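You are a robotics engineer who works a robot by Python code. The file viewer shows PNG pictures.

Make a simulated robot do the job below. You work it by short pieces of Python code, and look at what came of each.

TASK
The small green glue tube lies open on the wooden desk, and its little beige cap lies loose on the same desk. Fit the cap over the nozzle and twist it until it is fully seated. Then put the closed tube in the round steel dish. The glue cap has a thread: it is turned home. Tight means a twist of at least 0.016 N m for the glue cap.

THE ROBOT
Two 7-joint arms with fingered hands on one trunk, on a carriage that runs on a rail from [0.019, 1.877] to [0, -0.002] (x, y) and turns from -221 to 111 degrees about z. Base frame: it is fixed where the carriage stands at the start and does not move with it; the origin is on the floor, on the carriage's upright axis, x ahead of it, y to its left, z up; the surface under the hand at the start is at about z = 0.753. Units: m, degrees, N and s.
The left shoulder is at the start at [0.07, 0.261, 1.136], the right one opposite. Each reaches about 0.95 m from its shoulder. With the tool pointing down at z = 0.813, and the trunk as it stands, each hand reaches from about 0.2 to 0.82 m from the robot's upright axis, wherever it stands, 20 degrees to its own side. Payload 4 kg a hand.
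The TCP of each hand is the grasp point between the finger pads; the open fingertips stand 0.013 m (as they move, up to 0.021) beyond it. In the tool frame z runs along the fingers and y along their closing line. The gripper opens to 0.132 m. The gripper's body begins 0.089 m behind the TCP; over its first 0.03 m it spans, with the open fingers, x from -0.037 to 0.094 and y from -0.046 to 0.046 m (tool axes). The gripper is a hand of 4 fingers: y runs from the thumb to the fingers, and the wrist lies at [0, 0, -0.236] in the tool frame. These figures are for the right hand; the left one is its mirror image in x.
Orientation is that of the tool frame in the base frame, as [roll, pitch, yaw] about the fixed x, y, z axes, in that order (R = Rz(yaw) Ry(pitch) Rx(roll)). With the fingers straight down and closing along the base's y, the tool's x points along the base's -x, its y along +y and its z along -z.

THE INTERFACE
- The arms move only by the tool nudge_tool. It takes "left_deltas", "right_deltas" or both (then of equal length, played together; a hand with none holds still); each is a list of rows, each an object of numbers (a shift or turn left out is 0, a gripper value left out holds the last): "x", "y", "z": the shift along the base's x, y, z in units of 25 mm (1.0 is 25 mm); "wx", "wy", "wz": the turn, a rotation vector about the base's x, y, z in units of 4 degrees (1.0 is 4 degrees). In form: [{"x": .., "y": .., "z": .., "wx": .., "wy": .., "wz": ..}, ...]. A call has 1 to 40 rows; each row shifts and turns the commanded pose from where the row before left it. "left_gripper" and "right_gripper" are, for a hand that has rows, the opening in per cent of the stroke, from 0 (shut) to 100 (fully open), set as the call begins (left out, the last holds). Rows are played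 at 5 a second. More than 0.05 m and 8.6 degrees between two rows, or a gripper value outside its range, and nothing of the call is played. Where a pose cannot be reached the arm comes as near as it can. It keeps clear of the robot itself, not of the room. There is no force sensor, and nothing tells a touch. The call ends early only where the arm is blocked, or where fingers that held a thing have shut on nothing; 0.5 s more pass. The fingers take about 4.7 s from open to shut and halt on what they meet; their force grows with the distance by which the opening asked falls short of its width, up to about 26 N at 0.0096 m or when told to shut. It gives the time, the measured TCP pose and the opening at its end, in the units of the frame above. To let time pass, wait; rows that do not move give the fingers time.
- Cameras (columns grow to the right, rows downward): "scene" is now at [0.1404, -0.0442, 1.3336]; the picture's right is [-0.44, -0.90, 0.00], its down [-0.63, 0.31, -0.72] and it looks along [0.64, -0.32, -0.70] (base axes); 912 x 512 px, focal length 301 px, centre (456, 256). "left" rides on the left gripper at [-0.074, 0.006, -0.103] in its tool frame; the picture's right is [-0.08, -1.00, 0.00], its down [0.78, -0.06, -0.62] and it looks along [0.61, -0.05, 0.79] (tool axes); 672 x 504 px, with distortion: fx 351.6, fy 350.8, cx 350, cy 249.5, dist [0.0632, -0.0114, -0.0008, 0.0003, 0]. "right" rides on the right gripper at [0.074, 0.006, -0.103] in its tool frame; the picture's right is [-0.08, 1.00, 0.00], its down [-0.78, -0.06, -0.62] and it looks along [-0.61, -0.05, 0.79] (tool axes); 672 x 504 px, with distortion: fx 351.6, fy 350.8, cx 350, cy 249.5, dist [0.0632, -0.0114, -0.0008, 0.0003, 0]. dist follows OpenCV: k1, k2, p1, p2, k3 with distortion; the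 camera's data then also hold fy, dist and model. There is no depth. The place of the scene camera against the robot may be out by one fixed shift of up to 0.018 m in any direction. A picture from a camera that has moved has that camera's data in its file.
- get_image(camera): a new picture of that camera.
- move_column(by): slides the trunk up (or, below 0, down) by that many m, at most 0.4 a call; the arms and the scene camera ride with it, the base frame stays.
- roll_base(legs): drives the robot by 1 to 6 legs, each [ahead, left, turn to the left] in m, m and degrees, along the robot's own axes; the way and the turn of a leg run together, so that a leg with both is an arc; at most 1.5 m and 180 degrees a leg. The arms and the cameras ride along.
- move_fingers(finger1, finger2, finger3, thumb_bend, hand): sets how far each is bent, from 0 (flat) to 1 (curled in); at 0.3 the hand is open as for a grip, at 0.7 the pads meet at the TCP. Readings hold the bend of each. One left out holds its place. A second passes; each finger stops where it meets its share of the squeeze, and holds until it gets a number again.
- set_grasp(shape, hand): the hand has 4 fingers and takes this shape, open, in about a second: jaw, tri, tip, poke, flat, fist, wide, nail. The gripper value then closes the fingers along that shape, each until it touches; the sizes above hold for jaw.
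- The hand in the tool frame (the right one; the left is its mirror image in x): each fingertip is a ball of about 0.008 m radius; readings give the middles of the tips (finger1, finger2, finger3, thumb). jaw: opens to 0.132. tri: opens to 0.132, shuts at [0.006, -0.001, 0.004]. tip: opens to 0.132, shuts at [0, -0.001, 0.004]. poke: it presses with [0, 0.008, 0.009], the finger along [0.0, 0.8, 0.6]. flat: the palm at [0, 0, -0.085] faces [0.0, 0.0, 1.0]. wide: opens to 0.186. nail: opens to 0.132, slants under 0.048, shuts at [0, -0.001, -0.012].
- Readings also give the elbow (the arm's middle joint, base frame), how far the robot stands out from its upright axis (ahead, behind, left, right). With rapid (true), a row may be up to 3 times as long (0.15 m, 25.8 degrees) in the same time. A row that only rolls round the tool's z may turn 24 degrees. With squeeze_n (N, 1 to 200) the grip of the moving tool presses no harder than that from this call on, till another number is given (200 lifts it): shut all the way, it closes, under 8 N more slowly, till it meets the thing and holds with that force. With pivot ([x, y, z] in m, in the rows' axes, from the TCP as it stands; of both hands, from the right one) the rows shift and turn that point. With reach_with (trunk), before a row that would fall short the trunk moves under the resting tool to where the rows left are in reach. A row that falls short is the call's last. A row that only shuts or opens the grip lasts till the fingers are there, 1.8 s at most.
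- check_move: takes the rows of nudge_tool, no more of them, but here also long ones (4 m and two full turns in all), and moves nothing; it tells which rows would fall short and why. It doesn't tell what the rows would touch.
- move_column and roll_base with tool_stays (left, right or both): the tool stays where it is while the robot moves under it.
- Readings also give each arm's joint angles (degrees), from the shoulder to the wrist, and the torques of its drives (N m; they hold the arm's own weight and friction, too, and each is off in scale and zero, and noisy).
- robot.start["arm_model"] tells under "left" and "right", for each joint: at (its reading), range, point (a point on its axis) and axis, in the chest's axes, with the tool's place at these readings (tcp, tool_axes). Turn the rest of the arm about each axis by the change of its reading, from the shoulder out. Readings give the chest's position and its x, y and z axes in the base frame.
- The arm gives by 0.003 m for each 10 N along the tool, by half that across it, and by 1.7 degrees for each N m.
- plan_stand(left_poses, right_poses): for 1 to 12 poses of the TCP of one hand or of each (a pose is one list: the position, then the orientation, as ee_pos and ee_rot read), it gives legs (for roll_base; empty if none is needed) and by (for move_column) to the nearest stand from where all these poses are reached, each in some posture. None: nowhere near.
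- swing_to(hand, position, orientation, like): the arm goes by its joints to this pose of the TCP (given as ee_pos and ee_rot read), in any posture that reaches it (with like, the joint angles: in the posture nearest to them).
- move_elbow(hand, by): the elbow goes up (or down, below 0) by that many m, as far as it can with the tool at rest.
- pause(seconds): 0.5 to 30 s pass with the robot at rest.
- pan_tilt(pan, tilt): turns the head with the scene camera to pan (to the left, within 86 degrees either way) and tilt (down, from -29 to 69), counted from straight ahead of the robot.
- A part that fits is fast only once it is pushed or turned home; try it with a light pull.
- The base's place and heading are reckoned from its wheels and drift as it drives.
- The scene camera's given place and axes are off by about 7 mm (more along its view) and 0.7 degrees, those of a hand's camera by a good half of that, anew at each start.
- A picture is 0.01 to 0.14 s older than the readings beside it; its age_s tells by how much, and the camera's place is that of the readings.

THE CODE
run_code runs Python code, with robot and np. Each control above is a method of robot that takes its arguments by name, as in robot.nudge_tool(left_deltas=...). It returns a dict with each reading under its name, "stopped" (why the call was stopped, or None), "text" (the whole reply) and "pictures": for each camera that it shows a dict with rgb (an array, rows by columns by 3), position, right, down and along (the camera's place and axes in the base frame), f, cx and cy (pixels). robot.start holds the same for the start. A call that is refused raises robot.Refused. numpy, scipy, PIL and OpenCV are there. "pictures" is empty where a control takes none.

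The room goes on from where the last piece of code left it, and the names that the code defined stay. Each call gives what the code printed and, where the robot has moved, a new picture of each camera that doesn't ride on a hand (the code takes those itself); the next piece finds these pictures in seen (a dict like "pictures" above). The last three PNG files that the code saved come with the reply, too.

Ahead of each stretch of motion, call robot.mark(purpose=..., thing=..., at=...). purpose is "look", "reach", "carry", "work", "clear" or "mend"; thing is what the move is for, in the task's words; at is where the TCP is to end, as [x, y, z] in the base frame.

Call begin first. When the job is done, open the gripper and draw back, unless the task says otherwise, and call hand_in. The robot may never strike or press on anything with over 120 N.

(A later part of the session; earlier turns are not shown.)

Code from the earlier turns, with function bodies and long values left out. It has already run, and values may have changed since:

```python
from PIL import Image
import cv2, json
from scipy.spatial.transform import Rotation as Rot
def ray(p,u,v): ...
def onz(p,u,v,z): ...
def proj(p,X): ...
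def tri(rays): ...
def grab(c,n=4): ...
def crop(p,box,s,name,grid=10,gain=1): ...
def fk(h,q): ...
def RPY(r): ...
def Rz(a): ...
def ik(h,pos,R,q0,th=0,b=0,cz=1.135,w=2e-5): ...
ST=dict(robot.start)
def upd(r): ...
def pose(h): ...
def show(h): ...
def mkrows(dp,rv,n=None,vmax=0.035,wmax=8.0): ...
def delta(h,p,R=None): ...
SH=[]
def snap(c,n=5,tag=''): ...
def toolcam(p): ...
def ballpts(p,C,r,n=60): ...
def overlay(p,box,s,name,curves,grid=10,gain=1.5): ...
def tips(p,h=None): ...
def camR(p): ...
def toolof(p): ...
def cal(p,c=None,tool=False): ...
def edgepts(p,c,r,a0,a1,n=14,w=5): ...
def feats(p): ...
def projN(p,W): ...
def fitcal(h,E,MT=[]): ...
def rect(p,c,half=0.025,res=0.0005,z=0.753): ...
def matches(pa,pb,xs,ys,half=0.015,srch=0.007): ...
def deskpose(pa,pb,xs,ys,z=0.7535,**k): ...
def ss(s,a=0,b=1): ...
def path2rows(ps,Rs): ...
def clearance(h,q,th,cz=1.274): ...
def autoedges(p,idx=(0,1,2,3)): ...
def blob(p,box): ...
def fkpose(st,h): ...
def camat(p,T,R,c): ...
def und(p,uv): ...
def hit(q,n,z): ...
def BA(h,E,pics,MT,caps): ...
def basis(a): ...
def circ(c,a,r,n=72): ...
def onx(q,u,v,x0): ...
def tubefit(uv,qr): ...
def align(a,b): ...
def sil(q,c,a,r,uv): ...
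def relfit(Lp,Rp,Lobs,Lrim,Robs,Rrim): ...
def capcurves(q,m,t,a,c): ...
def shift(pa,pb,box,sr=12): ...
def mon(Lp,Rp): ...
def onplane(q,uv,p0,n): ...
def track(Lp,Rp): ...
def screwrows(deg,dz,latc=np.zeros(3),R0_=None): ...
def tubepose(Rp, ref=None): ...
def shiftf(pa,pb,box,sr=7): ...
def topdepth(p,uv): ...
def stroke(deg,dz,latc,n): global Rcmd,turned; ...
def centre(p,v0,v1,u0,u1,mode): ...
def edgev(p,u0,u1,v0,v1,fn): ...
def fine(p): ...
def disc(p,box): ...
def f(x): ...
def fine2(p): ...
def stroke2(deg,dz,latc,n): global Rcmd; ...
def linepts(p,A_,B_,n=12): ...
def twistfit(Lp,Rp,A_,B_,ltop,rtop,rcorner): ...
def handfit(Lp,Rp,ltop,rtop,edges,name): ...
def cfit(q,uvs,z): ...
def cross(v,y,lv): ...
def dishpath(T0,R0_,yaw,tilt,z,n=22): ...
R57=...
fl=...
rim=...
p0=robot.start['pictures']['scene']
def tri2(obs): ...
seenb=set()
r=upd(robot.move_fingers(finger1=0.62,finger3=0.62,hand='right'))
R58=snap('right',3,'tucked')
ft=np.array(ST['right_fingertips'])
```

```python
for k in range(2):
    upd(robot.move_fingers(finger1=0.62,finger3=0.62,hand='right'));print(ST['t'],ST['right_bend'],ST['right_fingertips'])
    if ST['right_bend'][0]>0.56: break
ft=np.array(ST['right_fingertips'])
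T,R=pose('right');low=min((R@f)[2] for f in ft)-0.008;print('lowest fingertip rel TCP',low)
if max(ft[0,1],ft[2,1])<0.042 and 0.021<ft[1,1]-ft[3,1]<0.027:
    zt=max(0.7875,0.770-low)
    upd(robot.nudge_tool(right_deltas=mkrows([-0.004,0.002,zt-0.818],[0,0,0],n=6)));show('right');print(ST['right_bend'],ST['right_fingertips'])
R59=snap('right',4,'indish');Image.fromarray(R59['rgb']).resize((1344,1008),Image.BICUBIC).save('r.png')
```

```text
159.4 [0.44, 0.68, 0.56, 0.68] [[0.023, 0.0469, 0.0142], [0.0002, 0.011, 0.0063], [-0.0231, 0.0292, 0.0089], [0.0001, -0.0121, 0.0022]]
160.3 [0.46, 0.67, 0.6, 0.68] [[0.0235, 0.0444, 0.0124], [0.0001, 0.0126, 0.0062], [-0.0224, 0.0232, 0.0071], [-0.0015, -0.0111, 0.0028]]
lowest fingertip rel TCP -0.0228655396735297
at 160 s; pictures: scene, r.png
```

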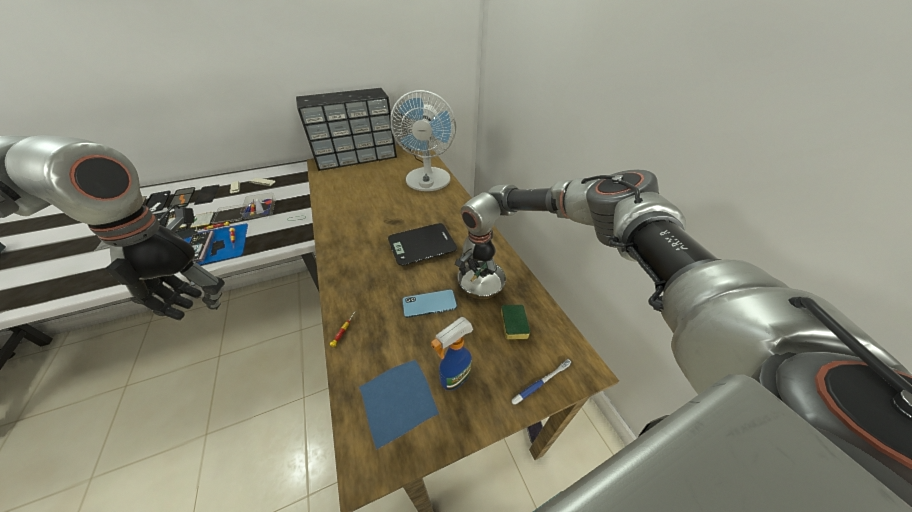

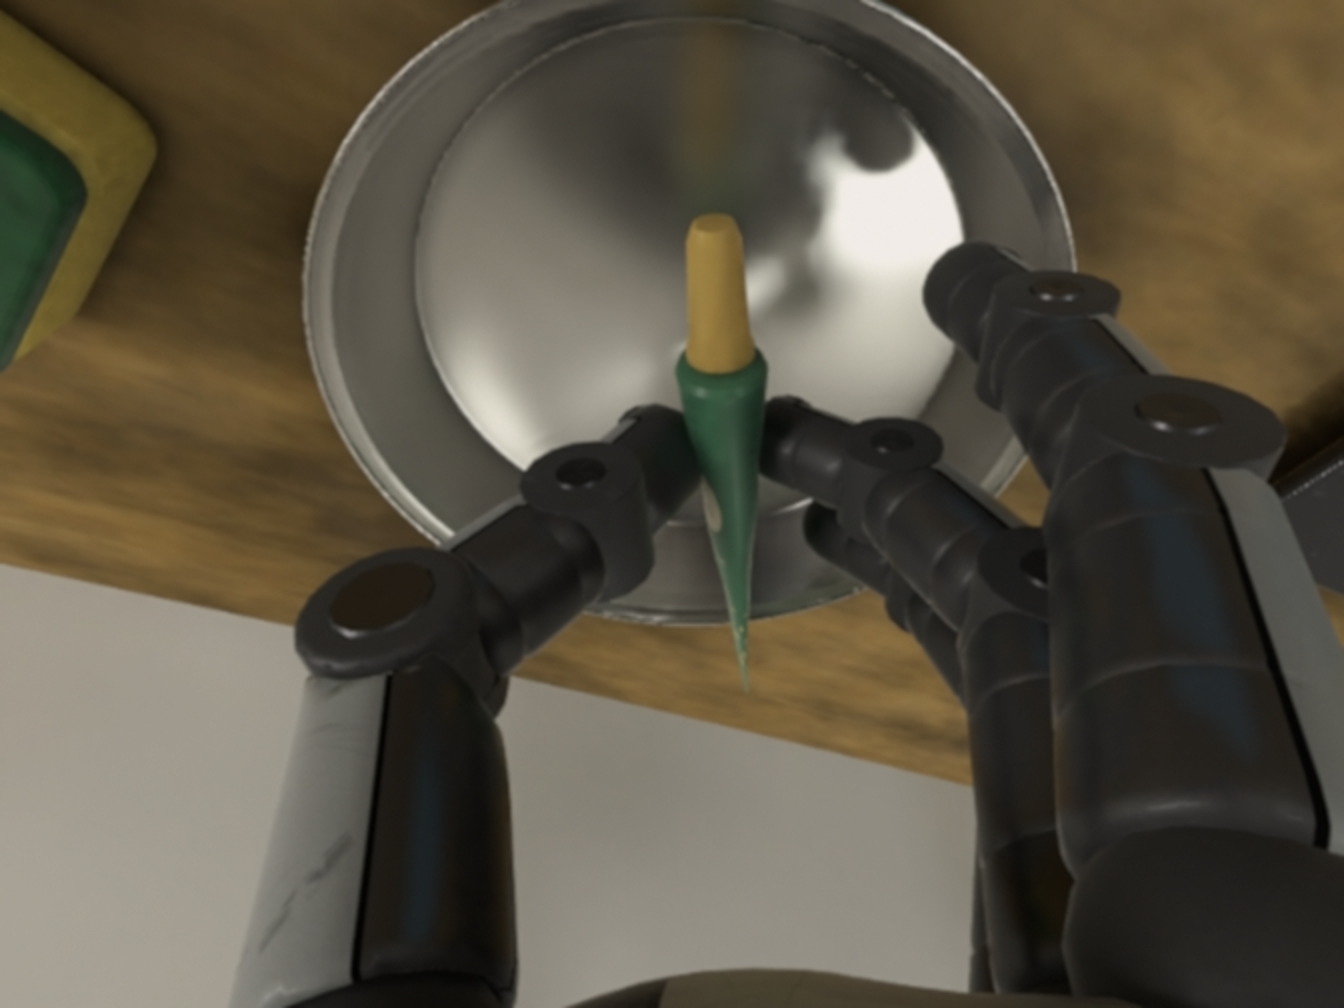

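```python
xh=Rz(120)[:,0];yh=-Rz(120)[:,1]
tg=np.array([0.6857,-0.3441,0.7864])+0.010*xh-0.0055*yh
robot.mark(purpose='carry',thing='closed glue tube',at=[float(v) for v in np.round(tg,3)])
dp=tg-np.array([0.6864,-0.3363,0.8189]);print(tg,dp)
S=np.linspace(0,1,10);T0,R0_=pose('right')
ps=[T0+dp*np.array([ss(s,0,0.6),ss(s,0,0.6),ss(s,0,1)]) for s in S];Rs=[Rot.from_rotvec(-np.radians(10)*xh*ss(s,0,0.65)).as_matrix()@R0_ for s in S]
rows=path2rows(ps,Rs);c=robot.check_move(right_deltas=rows);print(c['text'][:400])
if c['text'].startswith('every row is in reach'):
    upd(robot.nudge_tool(right_deltas=rows));show('right');print(ST['right_bend'],ST['right_fingertips'],ST['right_joint torques'])
    R60=snap('right',4,'indish');Image.fromarray(R60['rgb']).resize((1344,1008),Image.BICUBIC).save('r.png')
```

```text
[ 0.6759 -0.3382  0.7864] [-0.0105 -0.0019 -0.0325]
every row is in reach
right fingertips at the last pose, as now bent (base frame): [[0.704, -0.298, 0.778], [0.686, -0.334, 0.782], [0.707, -0.348, 0.785], [0.666, -0.345, 0.781]]
right t 162.5 pos [0.6753, -0.3392, 0.7855] rot [170.0, 6.0, 118.9] open 0.0452 q [88.8, 36.7, -141.1, 61.9, -66.5, 34.5, 172.1] elbow [0.408, -0.4453, 1.2424] chest [0.0009, -0.0002, 1.2736]
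[0.47, 0.67, 0.6, 0.68] [[0.0228, 0.0442, 0.0131], [0.0001, 0.0126, 0.0062], [-0.023, 0.0232, 0.0071], [-0.0015, -0.0111, 0.0028]] [21.86, 0.22, 6.35, -2.9, 1.05, -0.3, -0.13]
at 163 s; pictures: scene, r.png
```

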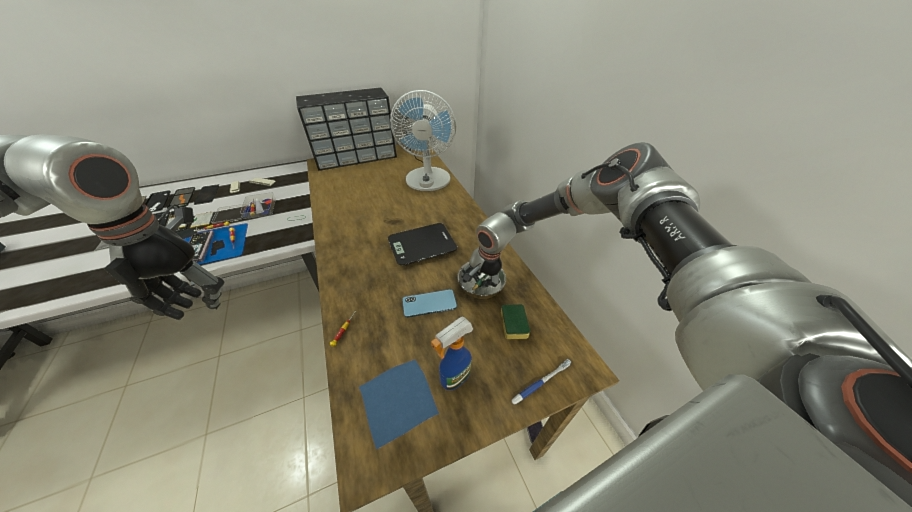

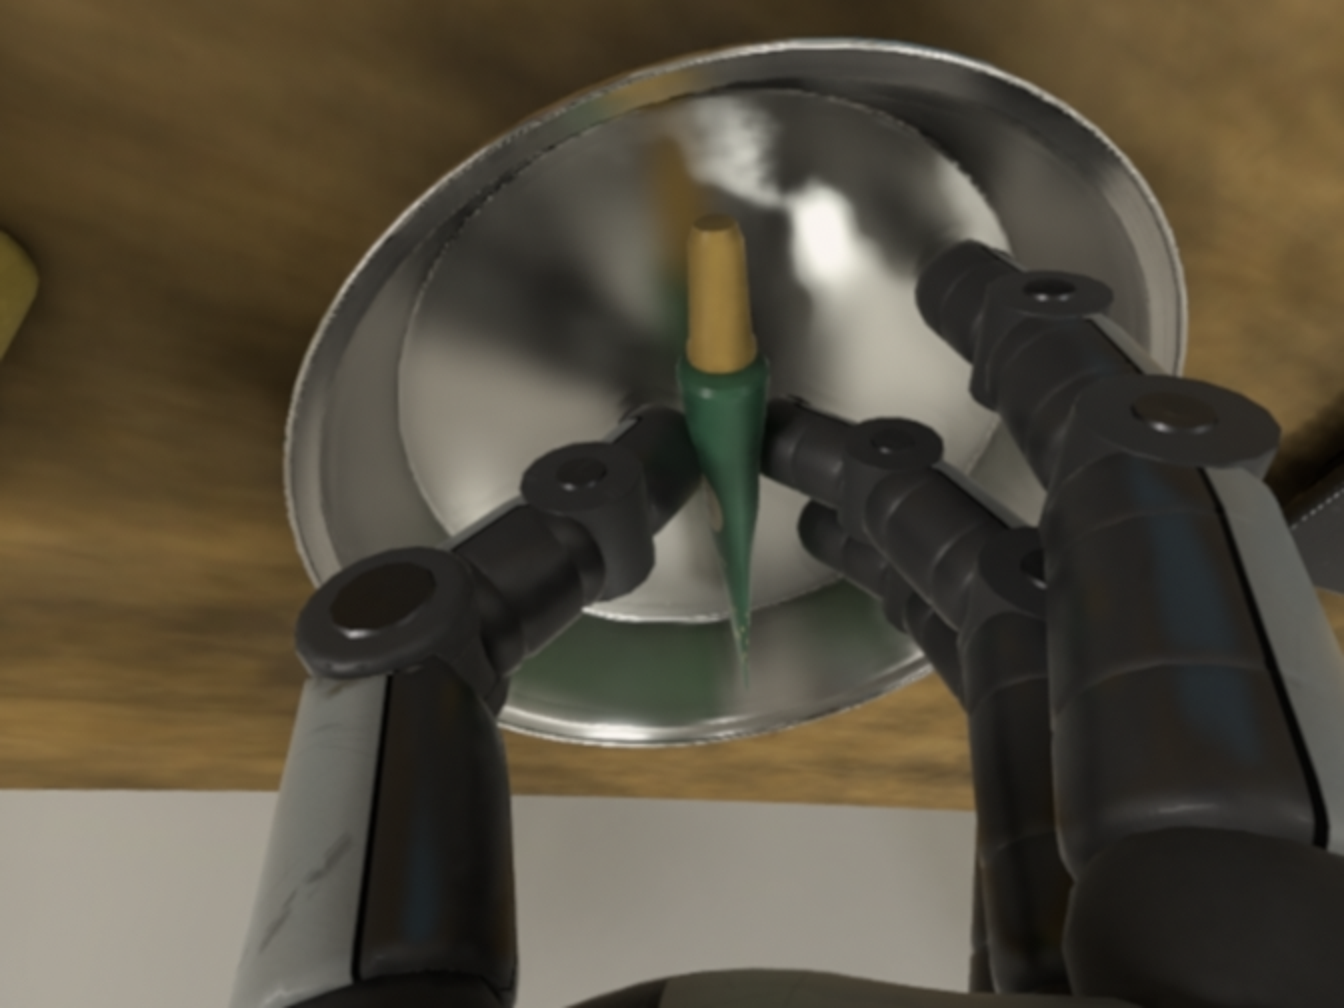

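```python
fl2=np.array([(398,385),(415,305),(470,215),(560,145),(660,103),(770,89),(880,113),(960,168),(1008,245),(990,440),(830,585),(760,608),(670,622),(590,612),(448,533),(410,460)])/2-0.25
rim2=np.array([(285,465),(310,340),(390,225),(510,132),(670,58),(830,38),(970,58),(1090,122),(1165,215),(1187,310),(920,678),(800,724),(650,747),(510,730),(310,580)])/2-0.25
q2=cal(R60);q1=cal(R57)
for z in (0.758,0.762,0.765,0.768,0.771): print('floor',z,cfit(q1,fl,z),cfit(q2,fl2,z))
for z in (0.79,0.793,0.796,0.799): print('rim',z,cfit(q1,rim,z),cfit(q2,rim2,z))
T,R=toolof(R60);print(T)
for nm,P in dict(cap=[0.042,0.001,-0.0016],taillow=[-0.0604,0.001,0.024],sh=[0.014,0.001,0.0015]).items():
    W=T+R@np.array(P);print(nm,W,proj(q2,W)*2,[np.round(proj(q2,[W[0],W[1],2*z-W[2]])*2) for z in (0.76,0.764,0.768)])
```

```text
floor 0.758 [ 0.6884 -0.3497  0.0677] [ 0.6889 -0.3501  0.0679]
floor 0.762 [ 0.6873 -0.3474  0.066 ] [ 0.6867 -0.3476  0.0657]
floor 0.765 [ 0.6865 -0.3458  0.0647] [ 0.685  -0.3457  0.0641]
floor 0.768 [ 0.6857 -0.3441  0.0634] [ 0.6833 -0.3438  0.0624]
floor 0.771 [ 0.6849 -0.3424  0.0621] [ 0.6817 -0.342   0.0607]
rim 0.79 [ 0.6877 -0.3488  0.0791] [ 0.6882 -0.3496  0.0797]
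rim 0.793 [ 0.6867 -0.3467  0.0772] [ 0.686  -0.3471  0.0771]
rim 0.796 [ 0.6858 -0.3447  0.0753] [ 0.6837 -0.3446  0.0744]
rim 0.799 [ 0.6848 -0.3426  0.0735] [ 0.6815 -0.3421  0.0718]
[ 0.6752 -0.3395  0.7847]
cap [ 0.6554 -0.3025  0.7821] [704.4876 225.7088] [array([659., 128.]), array([666., 143.]), array([673., 158.])]
taillow [ 0.71   -0.3916  0.7677] [732.8274 595.7415] [array([721., 553.]), array([727., 575.]), array([733., 598.])]
sh [ 0.6695 -0.3268  0.782 ] [716.4955 388.5465] [array([675., 273.]), array([682., 290.]), array([688., 309.])]
at 163 s; pictures: none, as the robot has not moved
```

```python
robot.mark(purpose='carry',thing='closed glue tube',at=[0.676,-0.340,0.779])
upd(robot.nudge_tool(right_deltas=mkrows([0.001,-0.001,-0.006],[0,0,0],n=3)));show('right')
R61=snap('right',3,'down');Image.fromarray(R61['rgb']).resize((1344,1008),Image.BICUBIC).save('a.png')
robot.mark(purpose='clear',thing='closed glue tube',at=[0.62,-0.35,0.98])
upd(robot.move_fingers(finger2=0.60,thumb_bend=0.58,hand='right'));print(ST['t'],ST['right_bend'],ST['right_fingertips'])
R62=snap('right',3,'released');Image.fromarray(R62['rgb']).resize((1344,1008),Image.BICUBIC).save('r.png')
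```

```text
right t 163.4 pos [0.6755, -0.3409, 0.7831] rot [170.0, 5.8, 118.9] open 0.0441 q [86.6, 37.5, -137.2, 60.7, -69.3, 36.1, 172.3] elbow [0.4045, -0.4492, 1.2368] chest [-0.0007, 0.0018, 1.2758]
164.7 [0.48, 0.61, 0.62, 0.6] [[0.0233, 0.0417, 0.0121], [0.0006, 0.0215, 0.0068], [-0.0232, 0.0209, 0.0059], [0.0003, -0.022, 0.0006]]
at 165 s; pictures: scene, a.png, r.png
```

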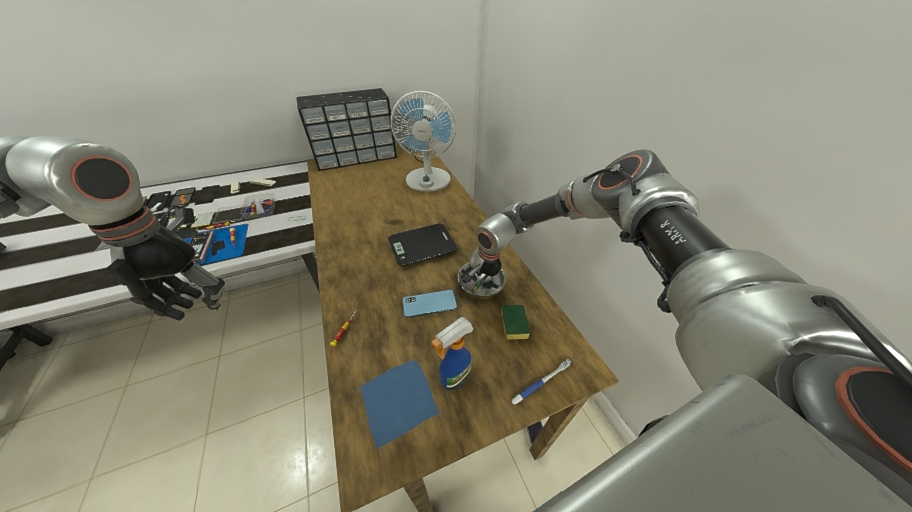

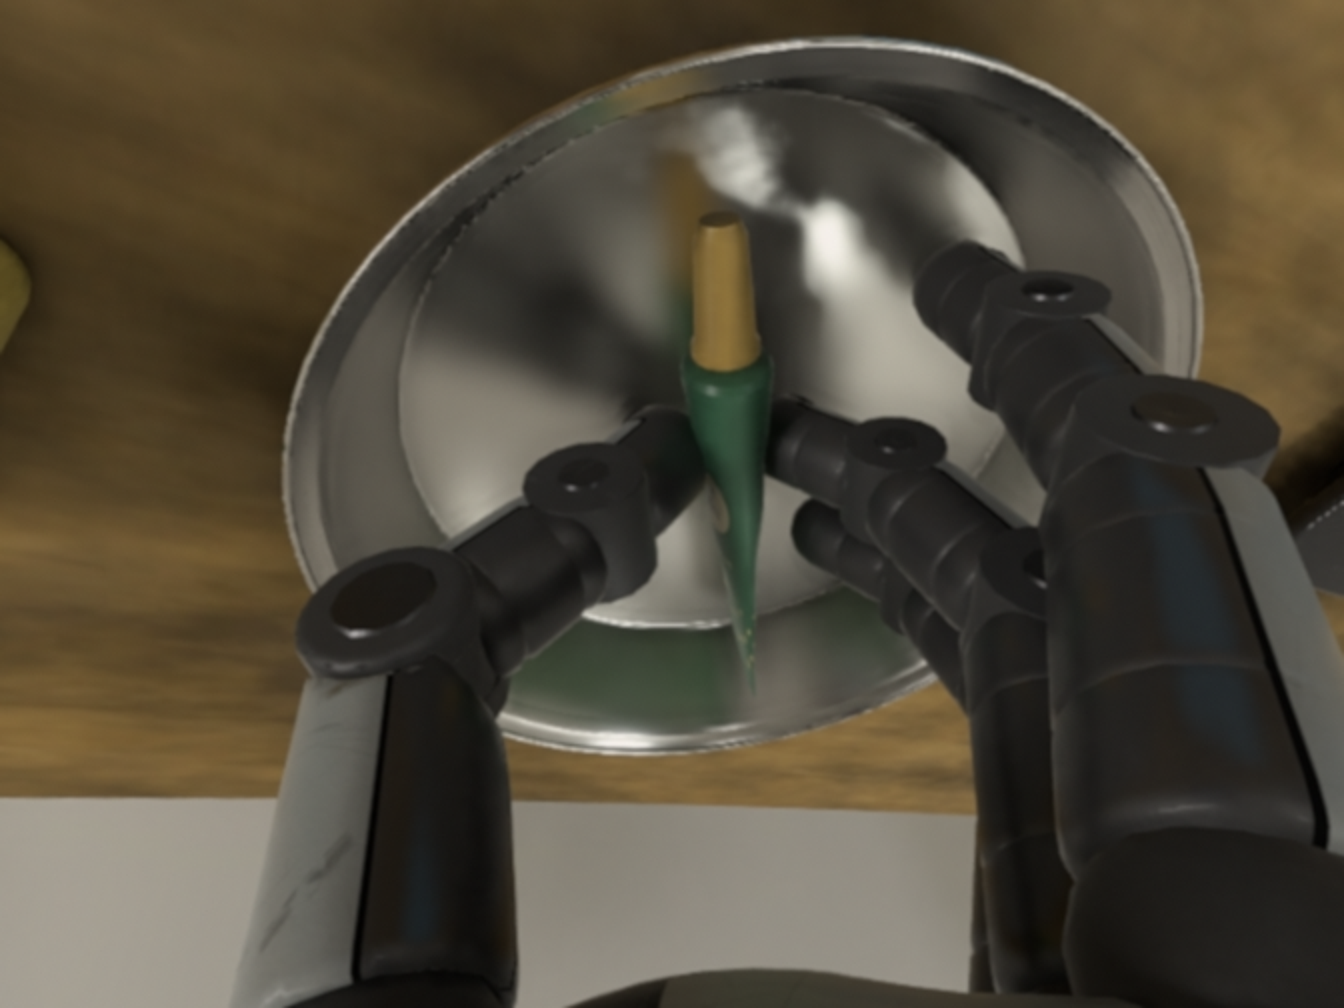

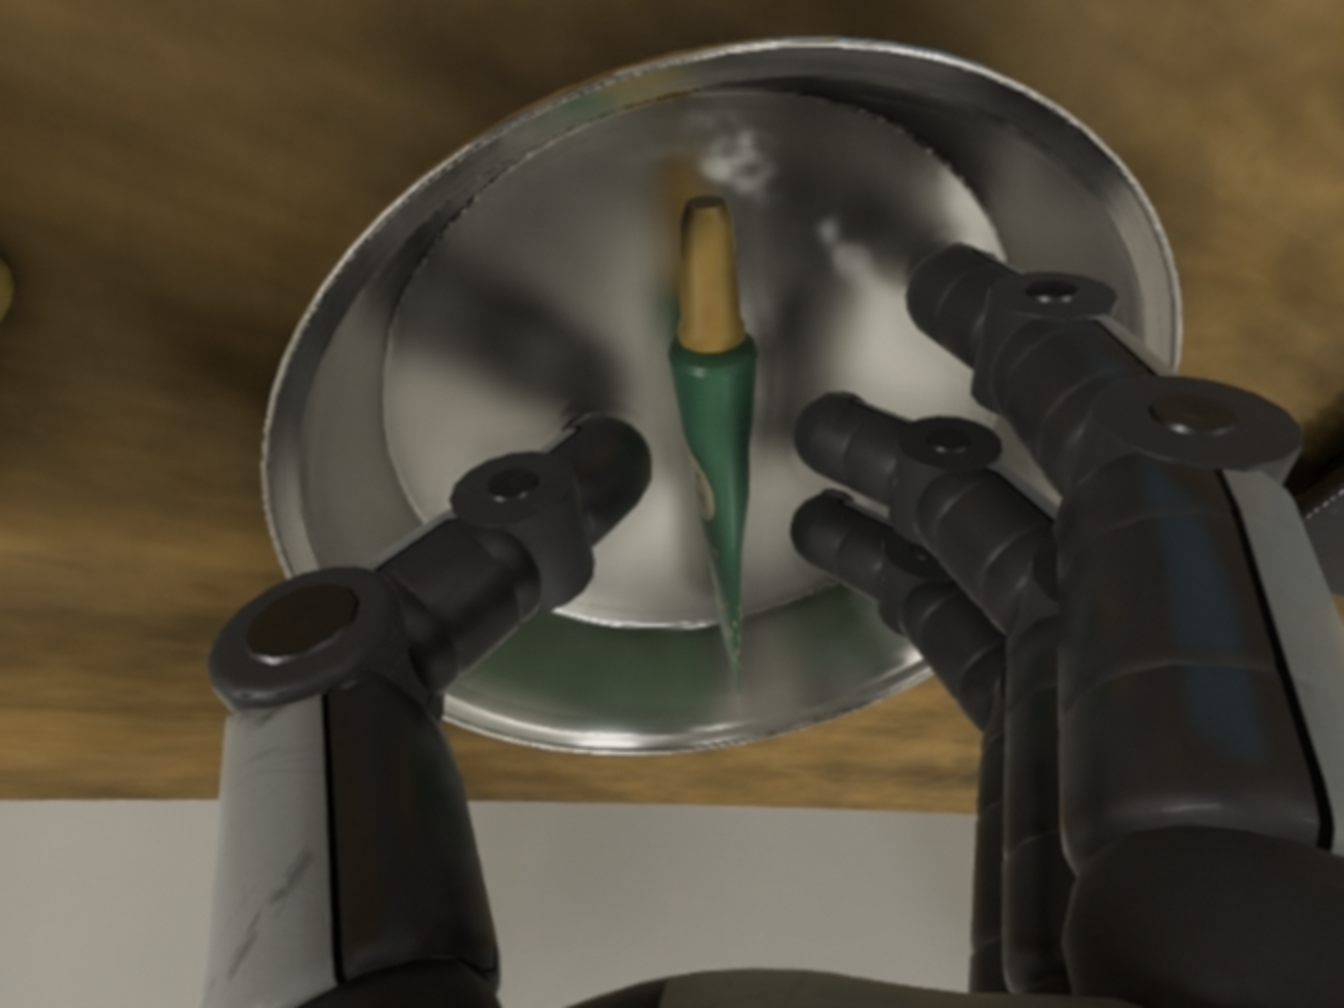

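```python
robot.mark(purpose='clear',thing='closed glue tube',at=[0.63,-0.37,1.0])
upd(robot.nudge_tool(right_deltas=mkrows([0,0,0.075],[0,0,0],n=6)));show('right')
R63=snap('right',4,'lifted');Image.fromarray(R63['rgb']).resize((1344,1008),Image.BICUBIC).save('a.png')
rows=mkrows([-0.045,-0.03,0.145],xh*10,n=9)
c=robot.check_move(right_deltas=rows);print(c['text'][:200])
if c['text'].startswith('every row is in reach'):
    upd(robot.nudge_tool(right_deltas=rows,right_gripper=100,left_deltas=[{'x':0.0} for _ in rows],left_gripper=100));show('right');show('left')
R64=snap('right',4,'end');Image.fromarray(R64['rgb']).resize((1344,1008),Image.BICUBIC).save('r.png')
```

```text
right t 166.4 pos [0.6753, -0.3419, 0.8547] rot [170.0, 6.0, 118.9] open 0.0623 q [99.5, 38.2, -146.7, 69.3, -64.3, 36.9, 173.2] elbow [0.4031, -0.455, 1.2997] chest [-0.0004, -0.0007, 1.2753]
right hand would fall short: row 4 (row 4: joint 3, 7 at its end (1 is at the shoulder); short by 0.013 m and 1.0 degrees; another posture of the arm reaches the last pose; with reach_with the robot l
at 166 s; pictures: scene, a.png, r.png
```

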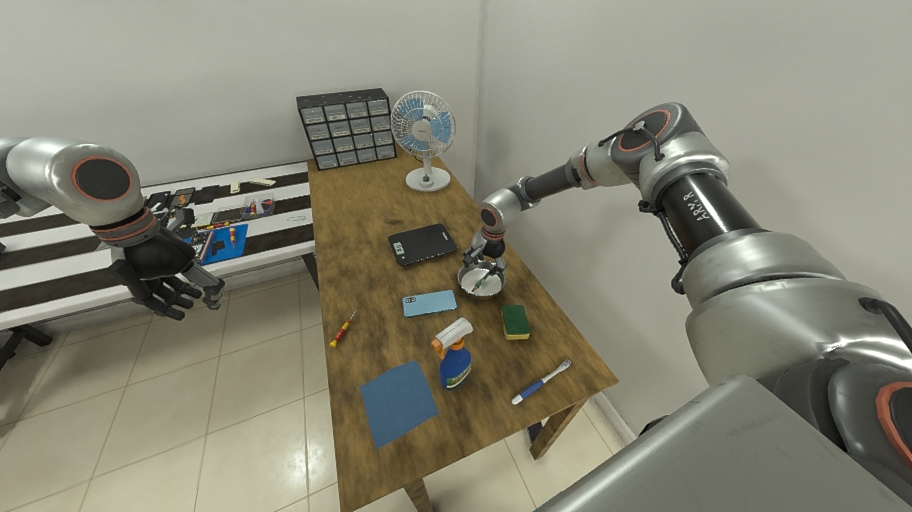

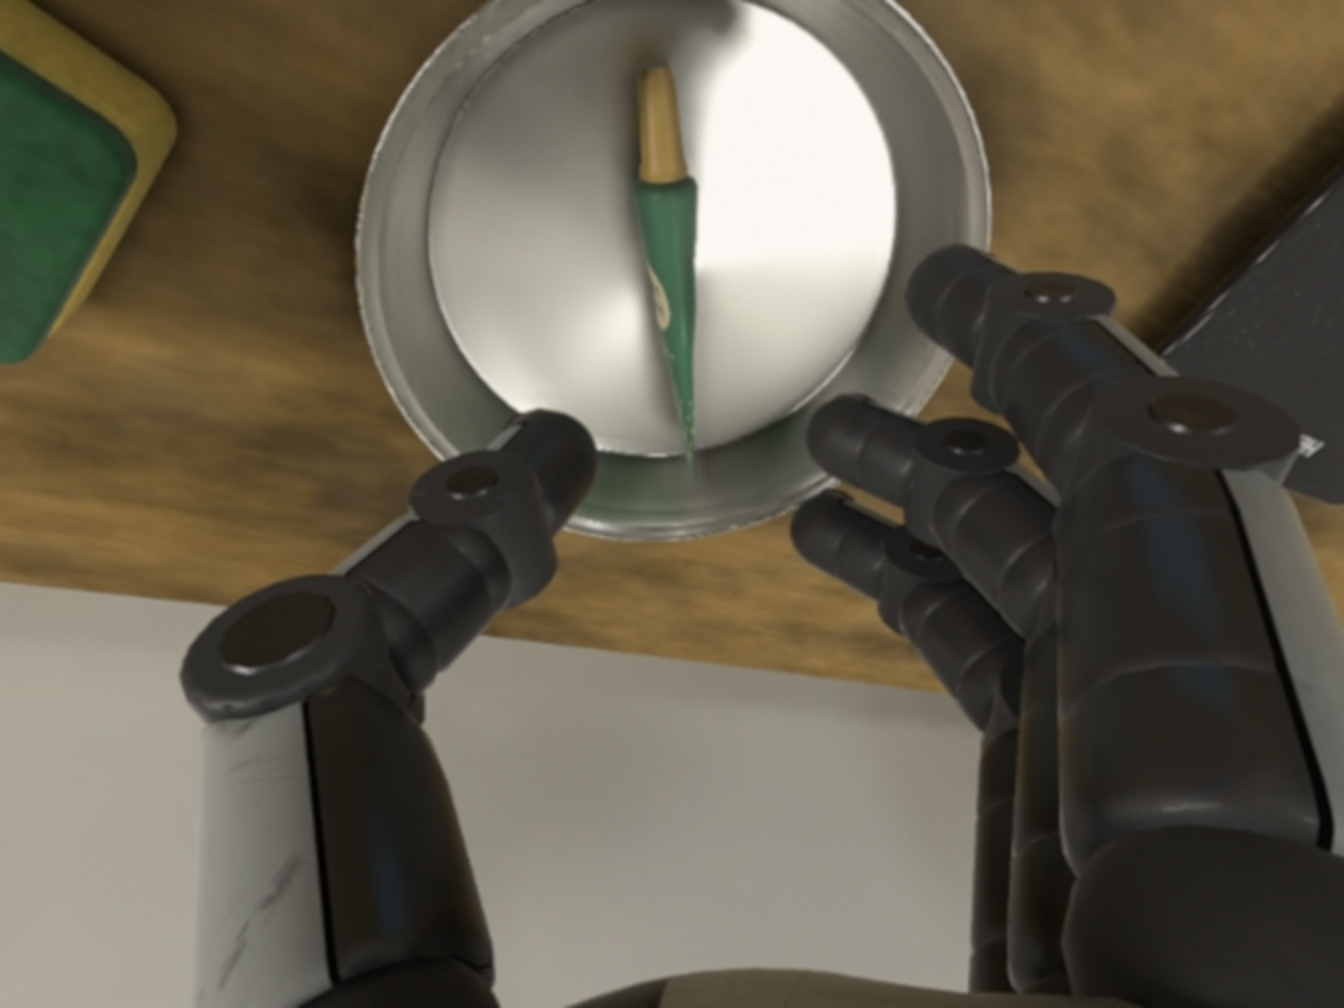

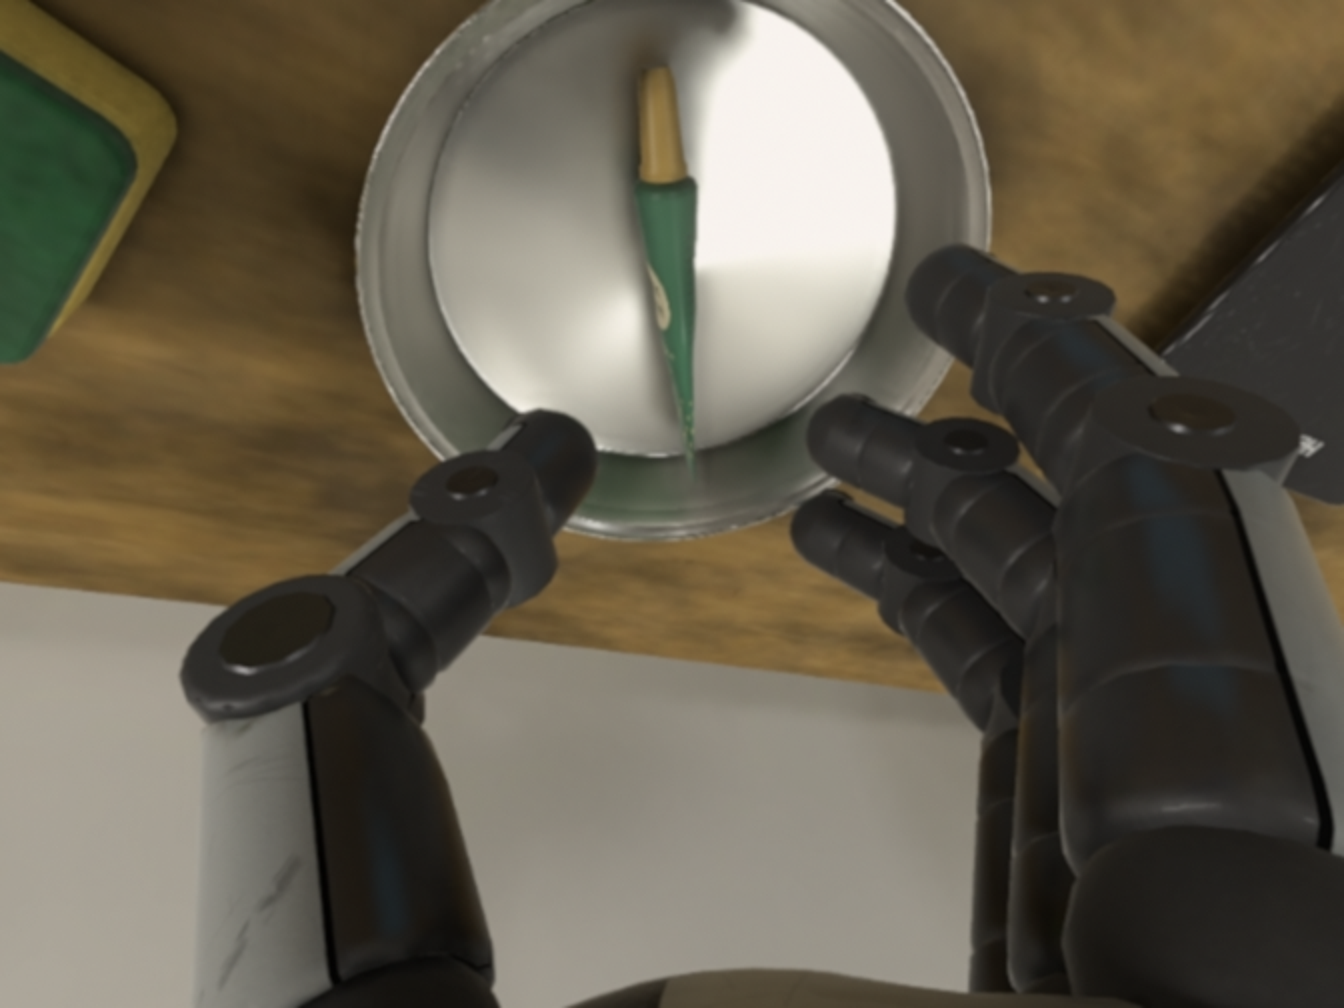

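```python
T0,R0_=pose('right');Rt=RPY([180,0,85])
rv=Rot.from_matrix(Rt@R0_.T).as_rotvec(degrees=True)
rows=mkrows(np.array([0.63,-0.37,1.0])-T0,rv,n=12)
c=robot.check_move(right_deltas=rows);print(c['text'][:300])
if c['text'].startswith('every row is in reach'):
    upd(robot.nudge_tool(right_deltas=rows,right_gripper=100,left_deltas=[{'x':0.0} for _ in rows],left_gripper=100));show('right');show('left')
R64=snap('right',6,'end');Image.fromarray(R64['rgb']).resize((1344,1008),Image.BICUBIC).save('r.png')
S64=snap('scene',6,'end')
# top-down comparison of the desk, start vs now
def ortho(p):
    xs=np.linspace(1.15,0.22,744);ys=np.linspace(0.2,-0.6,640);X,Y=np.meshgrid(xs,ys,indexing='ij')
    Q=np.stack([X,Y,np.full_like(X,0.757)],-1)-p['position'];zc=Q@p['along']
    return cv2.remap(p['rgb'],(p['cx']+p['f']*(Q@p['right'])/zc).astype(np.float32),(p['cy']+p['f']*(Q@p['down'])/zc).astype(np.float32),cv2.INTER_CUBIC)
Image.fromarray(np.hstack([ortho(p0),ortho(S64)])).save('a.png')
crop(R63,(290,20,375,130),9,'b.png',grid=0);
```

```text
right hand would fall short: row 2, 4, 5, 6, 7, 8, 9, 10, 12 (row 2: joint 3, 7 at its end (1 is at the shoulder); short by 0.009 m and 2.0 degrees; another posture of the arm reaches the last pose; with reach_with the robot looks for a place from which the rows are in reach)
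right fingertips at the
at 166 s; pictures: scene, r.png, a.png, b.png
```

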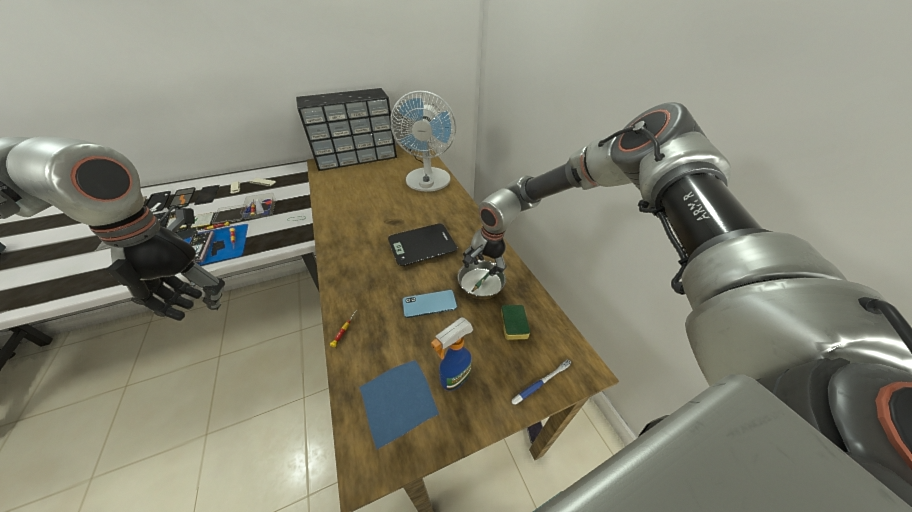

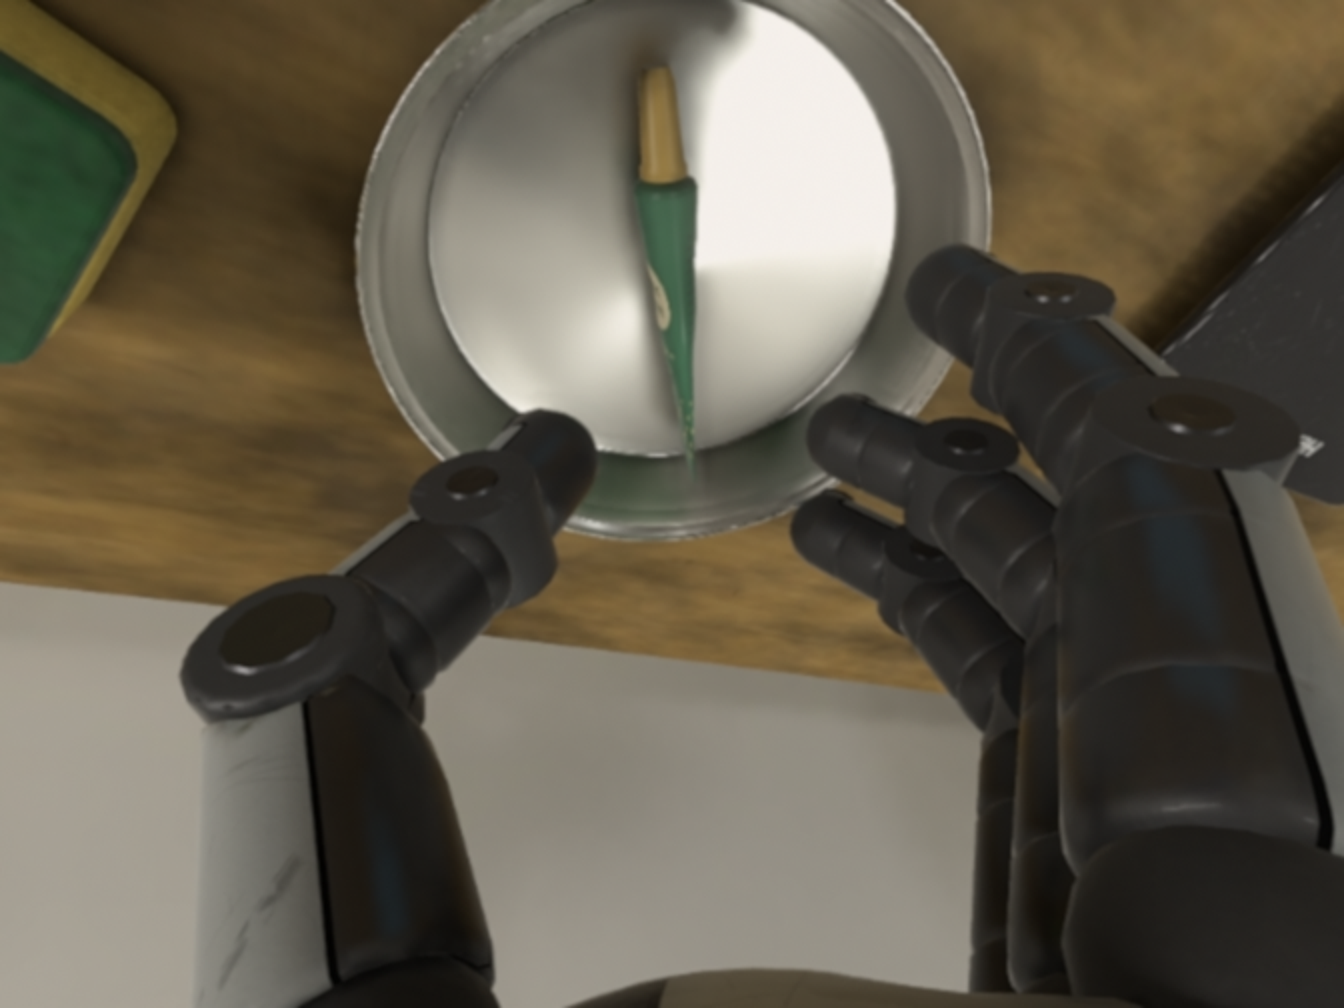

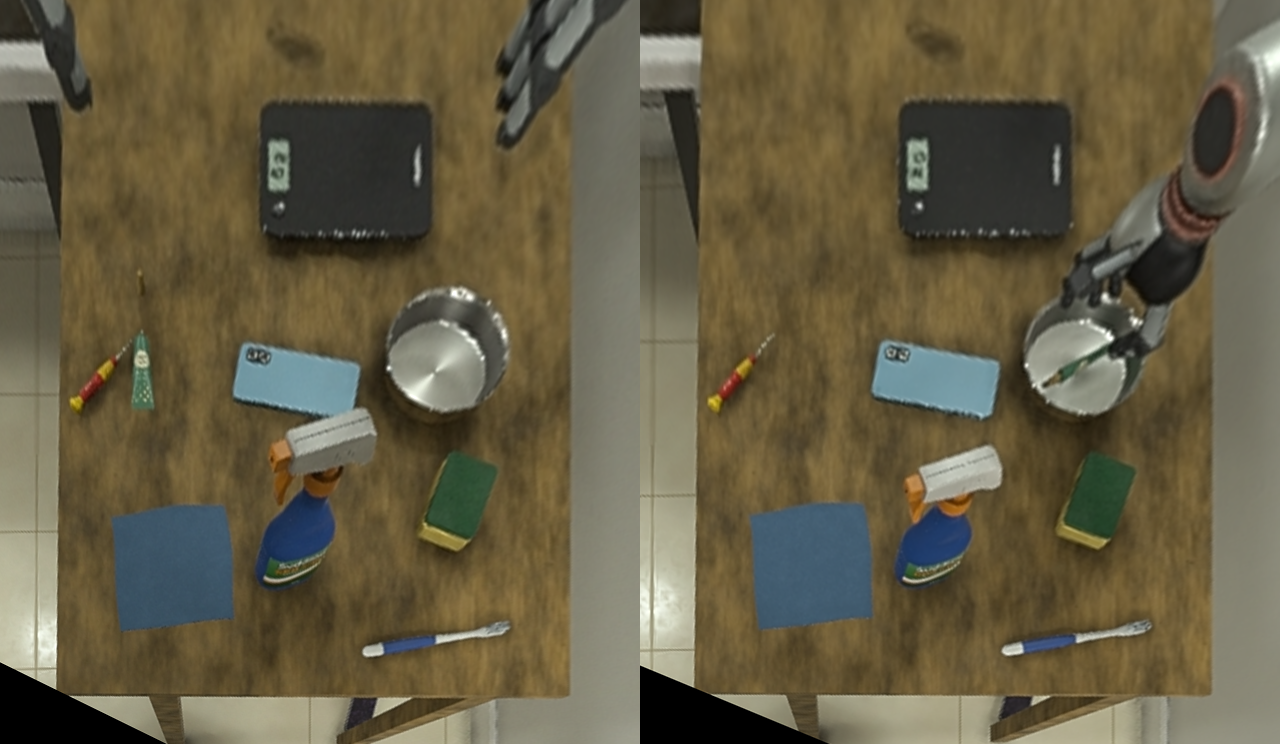

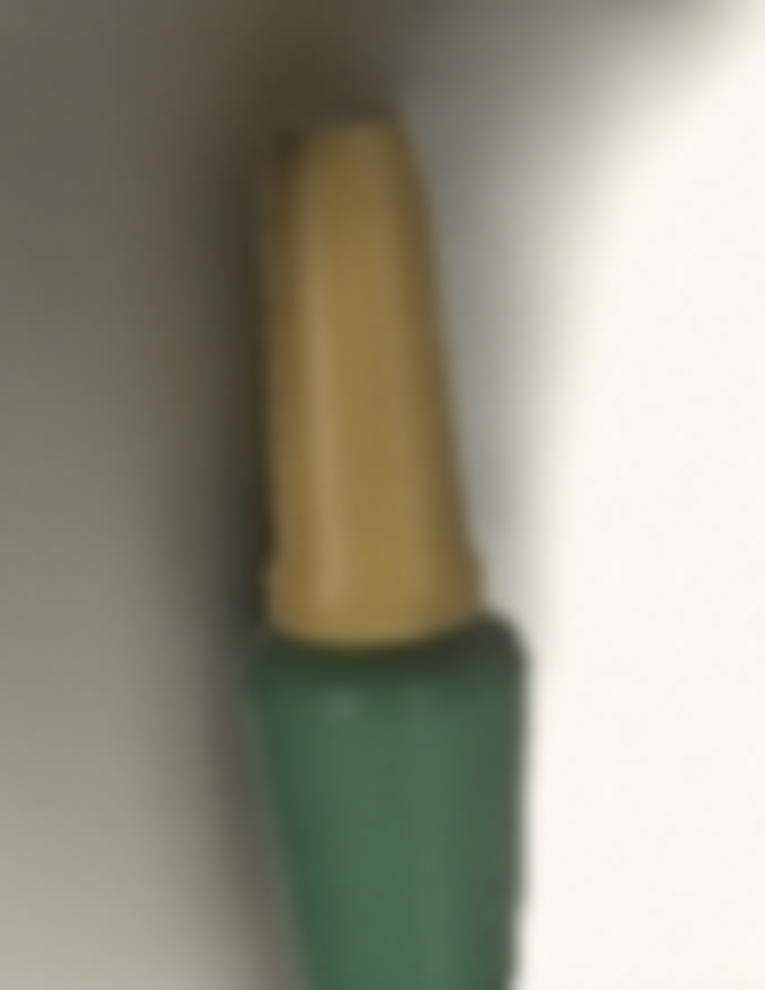

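```python
T0,R0_=pose('right');Rt=RPY([180,0,150])
rv=Rot.from_matrix(Rt@R0_.T).as_rotvec(degrees=True)
rows=mkrows(np.array([0.63,-0.37,1.0])-T0,rv,n=12)
c=robot.check_move(right_deltas=rows);print(c['text'][:300])
if c['text'].startswith('every row is in reach'):
    upd(robot.nudge_tool(right_deltas=rows,right_gripper=100,left_deltas=[{'x':0.0} for _ in rows],left_gripper=100));show('right');show('left')
R64=snap('right',6,'end');Image.fromarray(R64['rgb']).resize((1344,1008),Image.BICUBIC).save('r.png')
S64=snap('scene',6,'end')
Image.fromarray(np.hstack([ortho(p0),ortho(S64)])).save('a.png')
```

```text
every row is in reach
right fingertips at the last pose, as now bent (base frame): [[0.631, -0.321, 0.988], [0.642, -0.348, 0.995], [0.66, -0.362, 0.994], [0.614, -0.397, 0.996]]
right t 169.1 pos [0.6302, -0.3687, 0.9998] rot [179.8, -0.1, 149.7] open 0.1306 q [106.0, 51.9, -123.9, 75.4, -74.4, 72.3, 141.8] elbow [0.3463, -0.5187, 1.3289] chest [-0.0003, 0.0007, 1.275]
left t 169.1 pos [0.5894, 0.2545, 1.0802] rot [179.8, -0.6, 156.6] open 0.132 q [93.9, 37.3, -89.7, 79.5, -87.5, 93.9, -74.8] elbow [0.3557, 0.4823, 1.2937] chest [-0.0003, 0.0007, 1.275]
at 169 s; pictures: scene, r.png, a.png
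```

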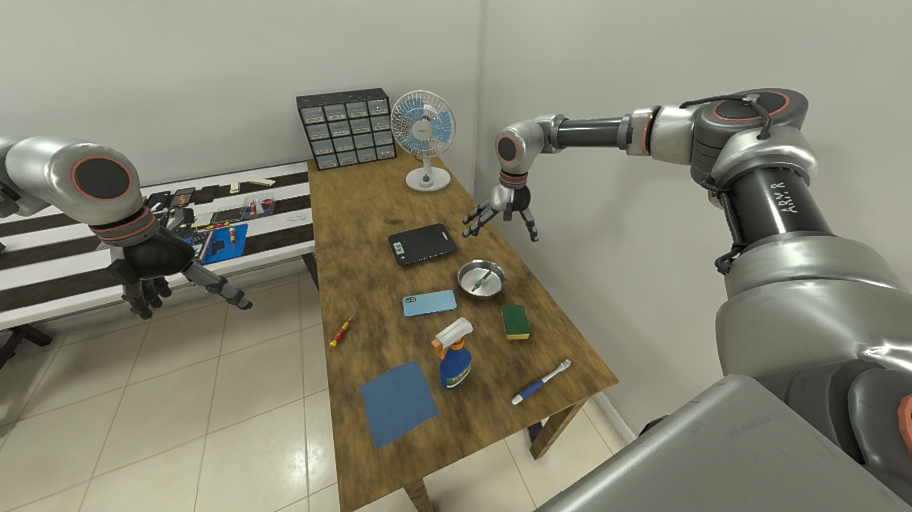

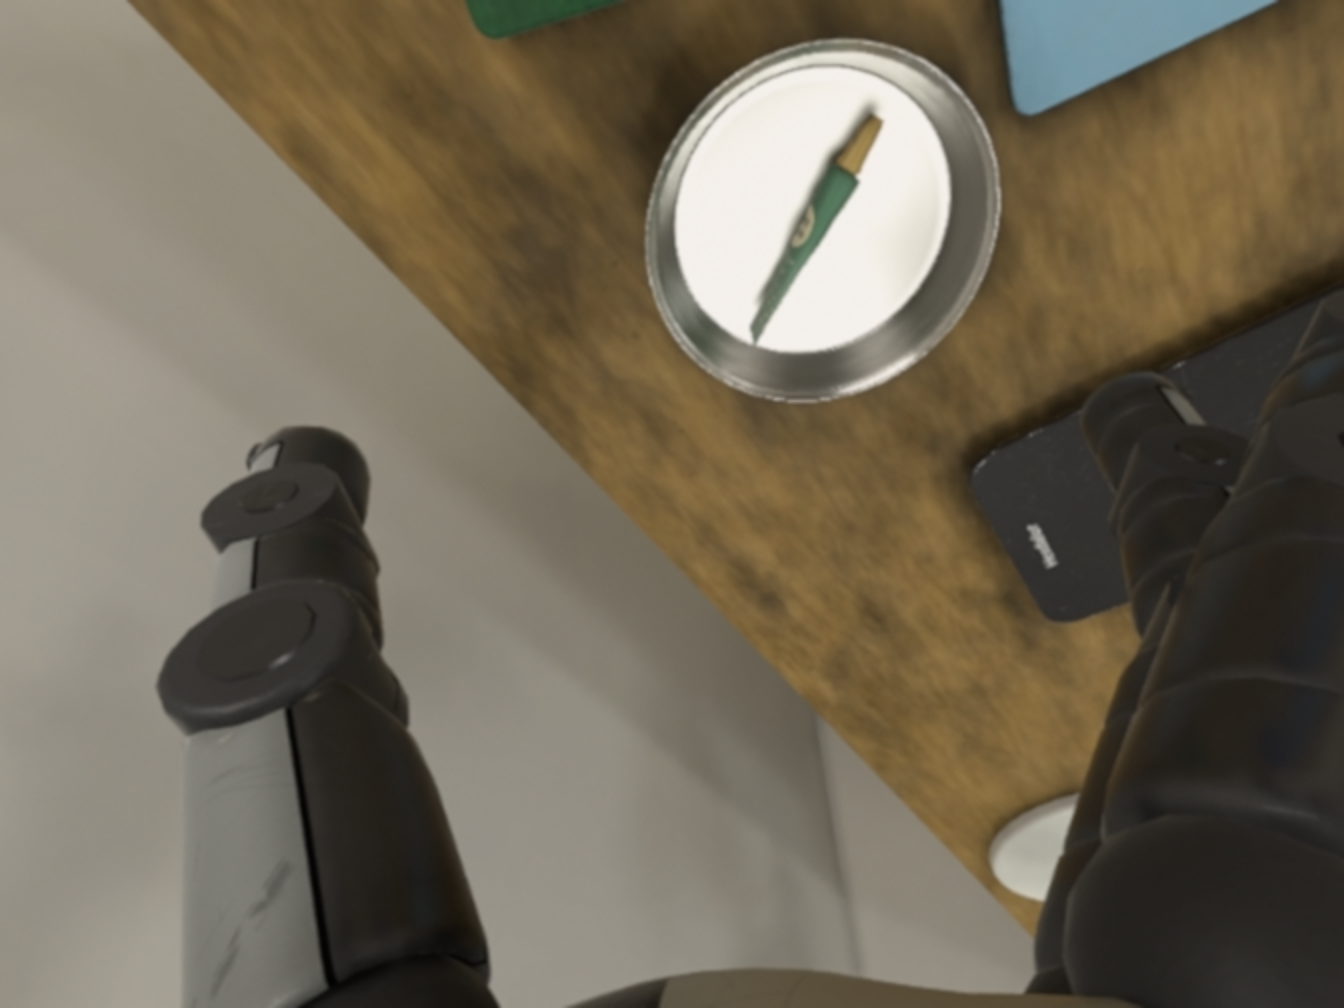

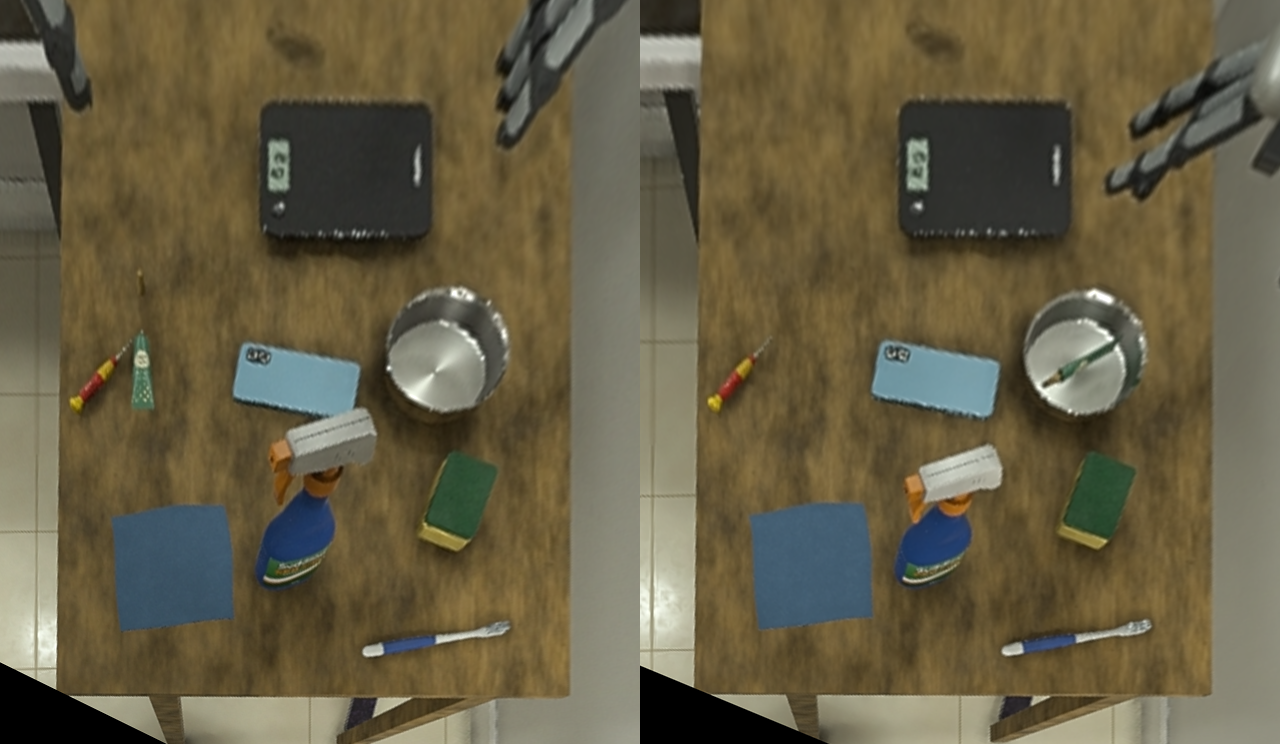

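Request:
hand_in()

```text
Handed in.
```

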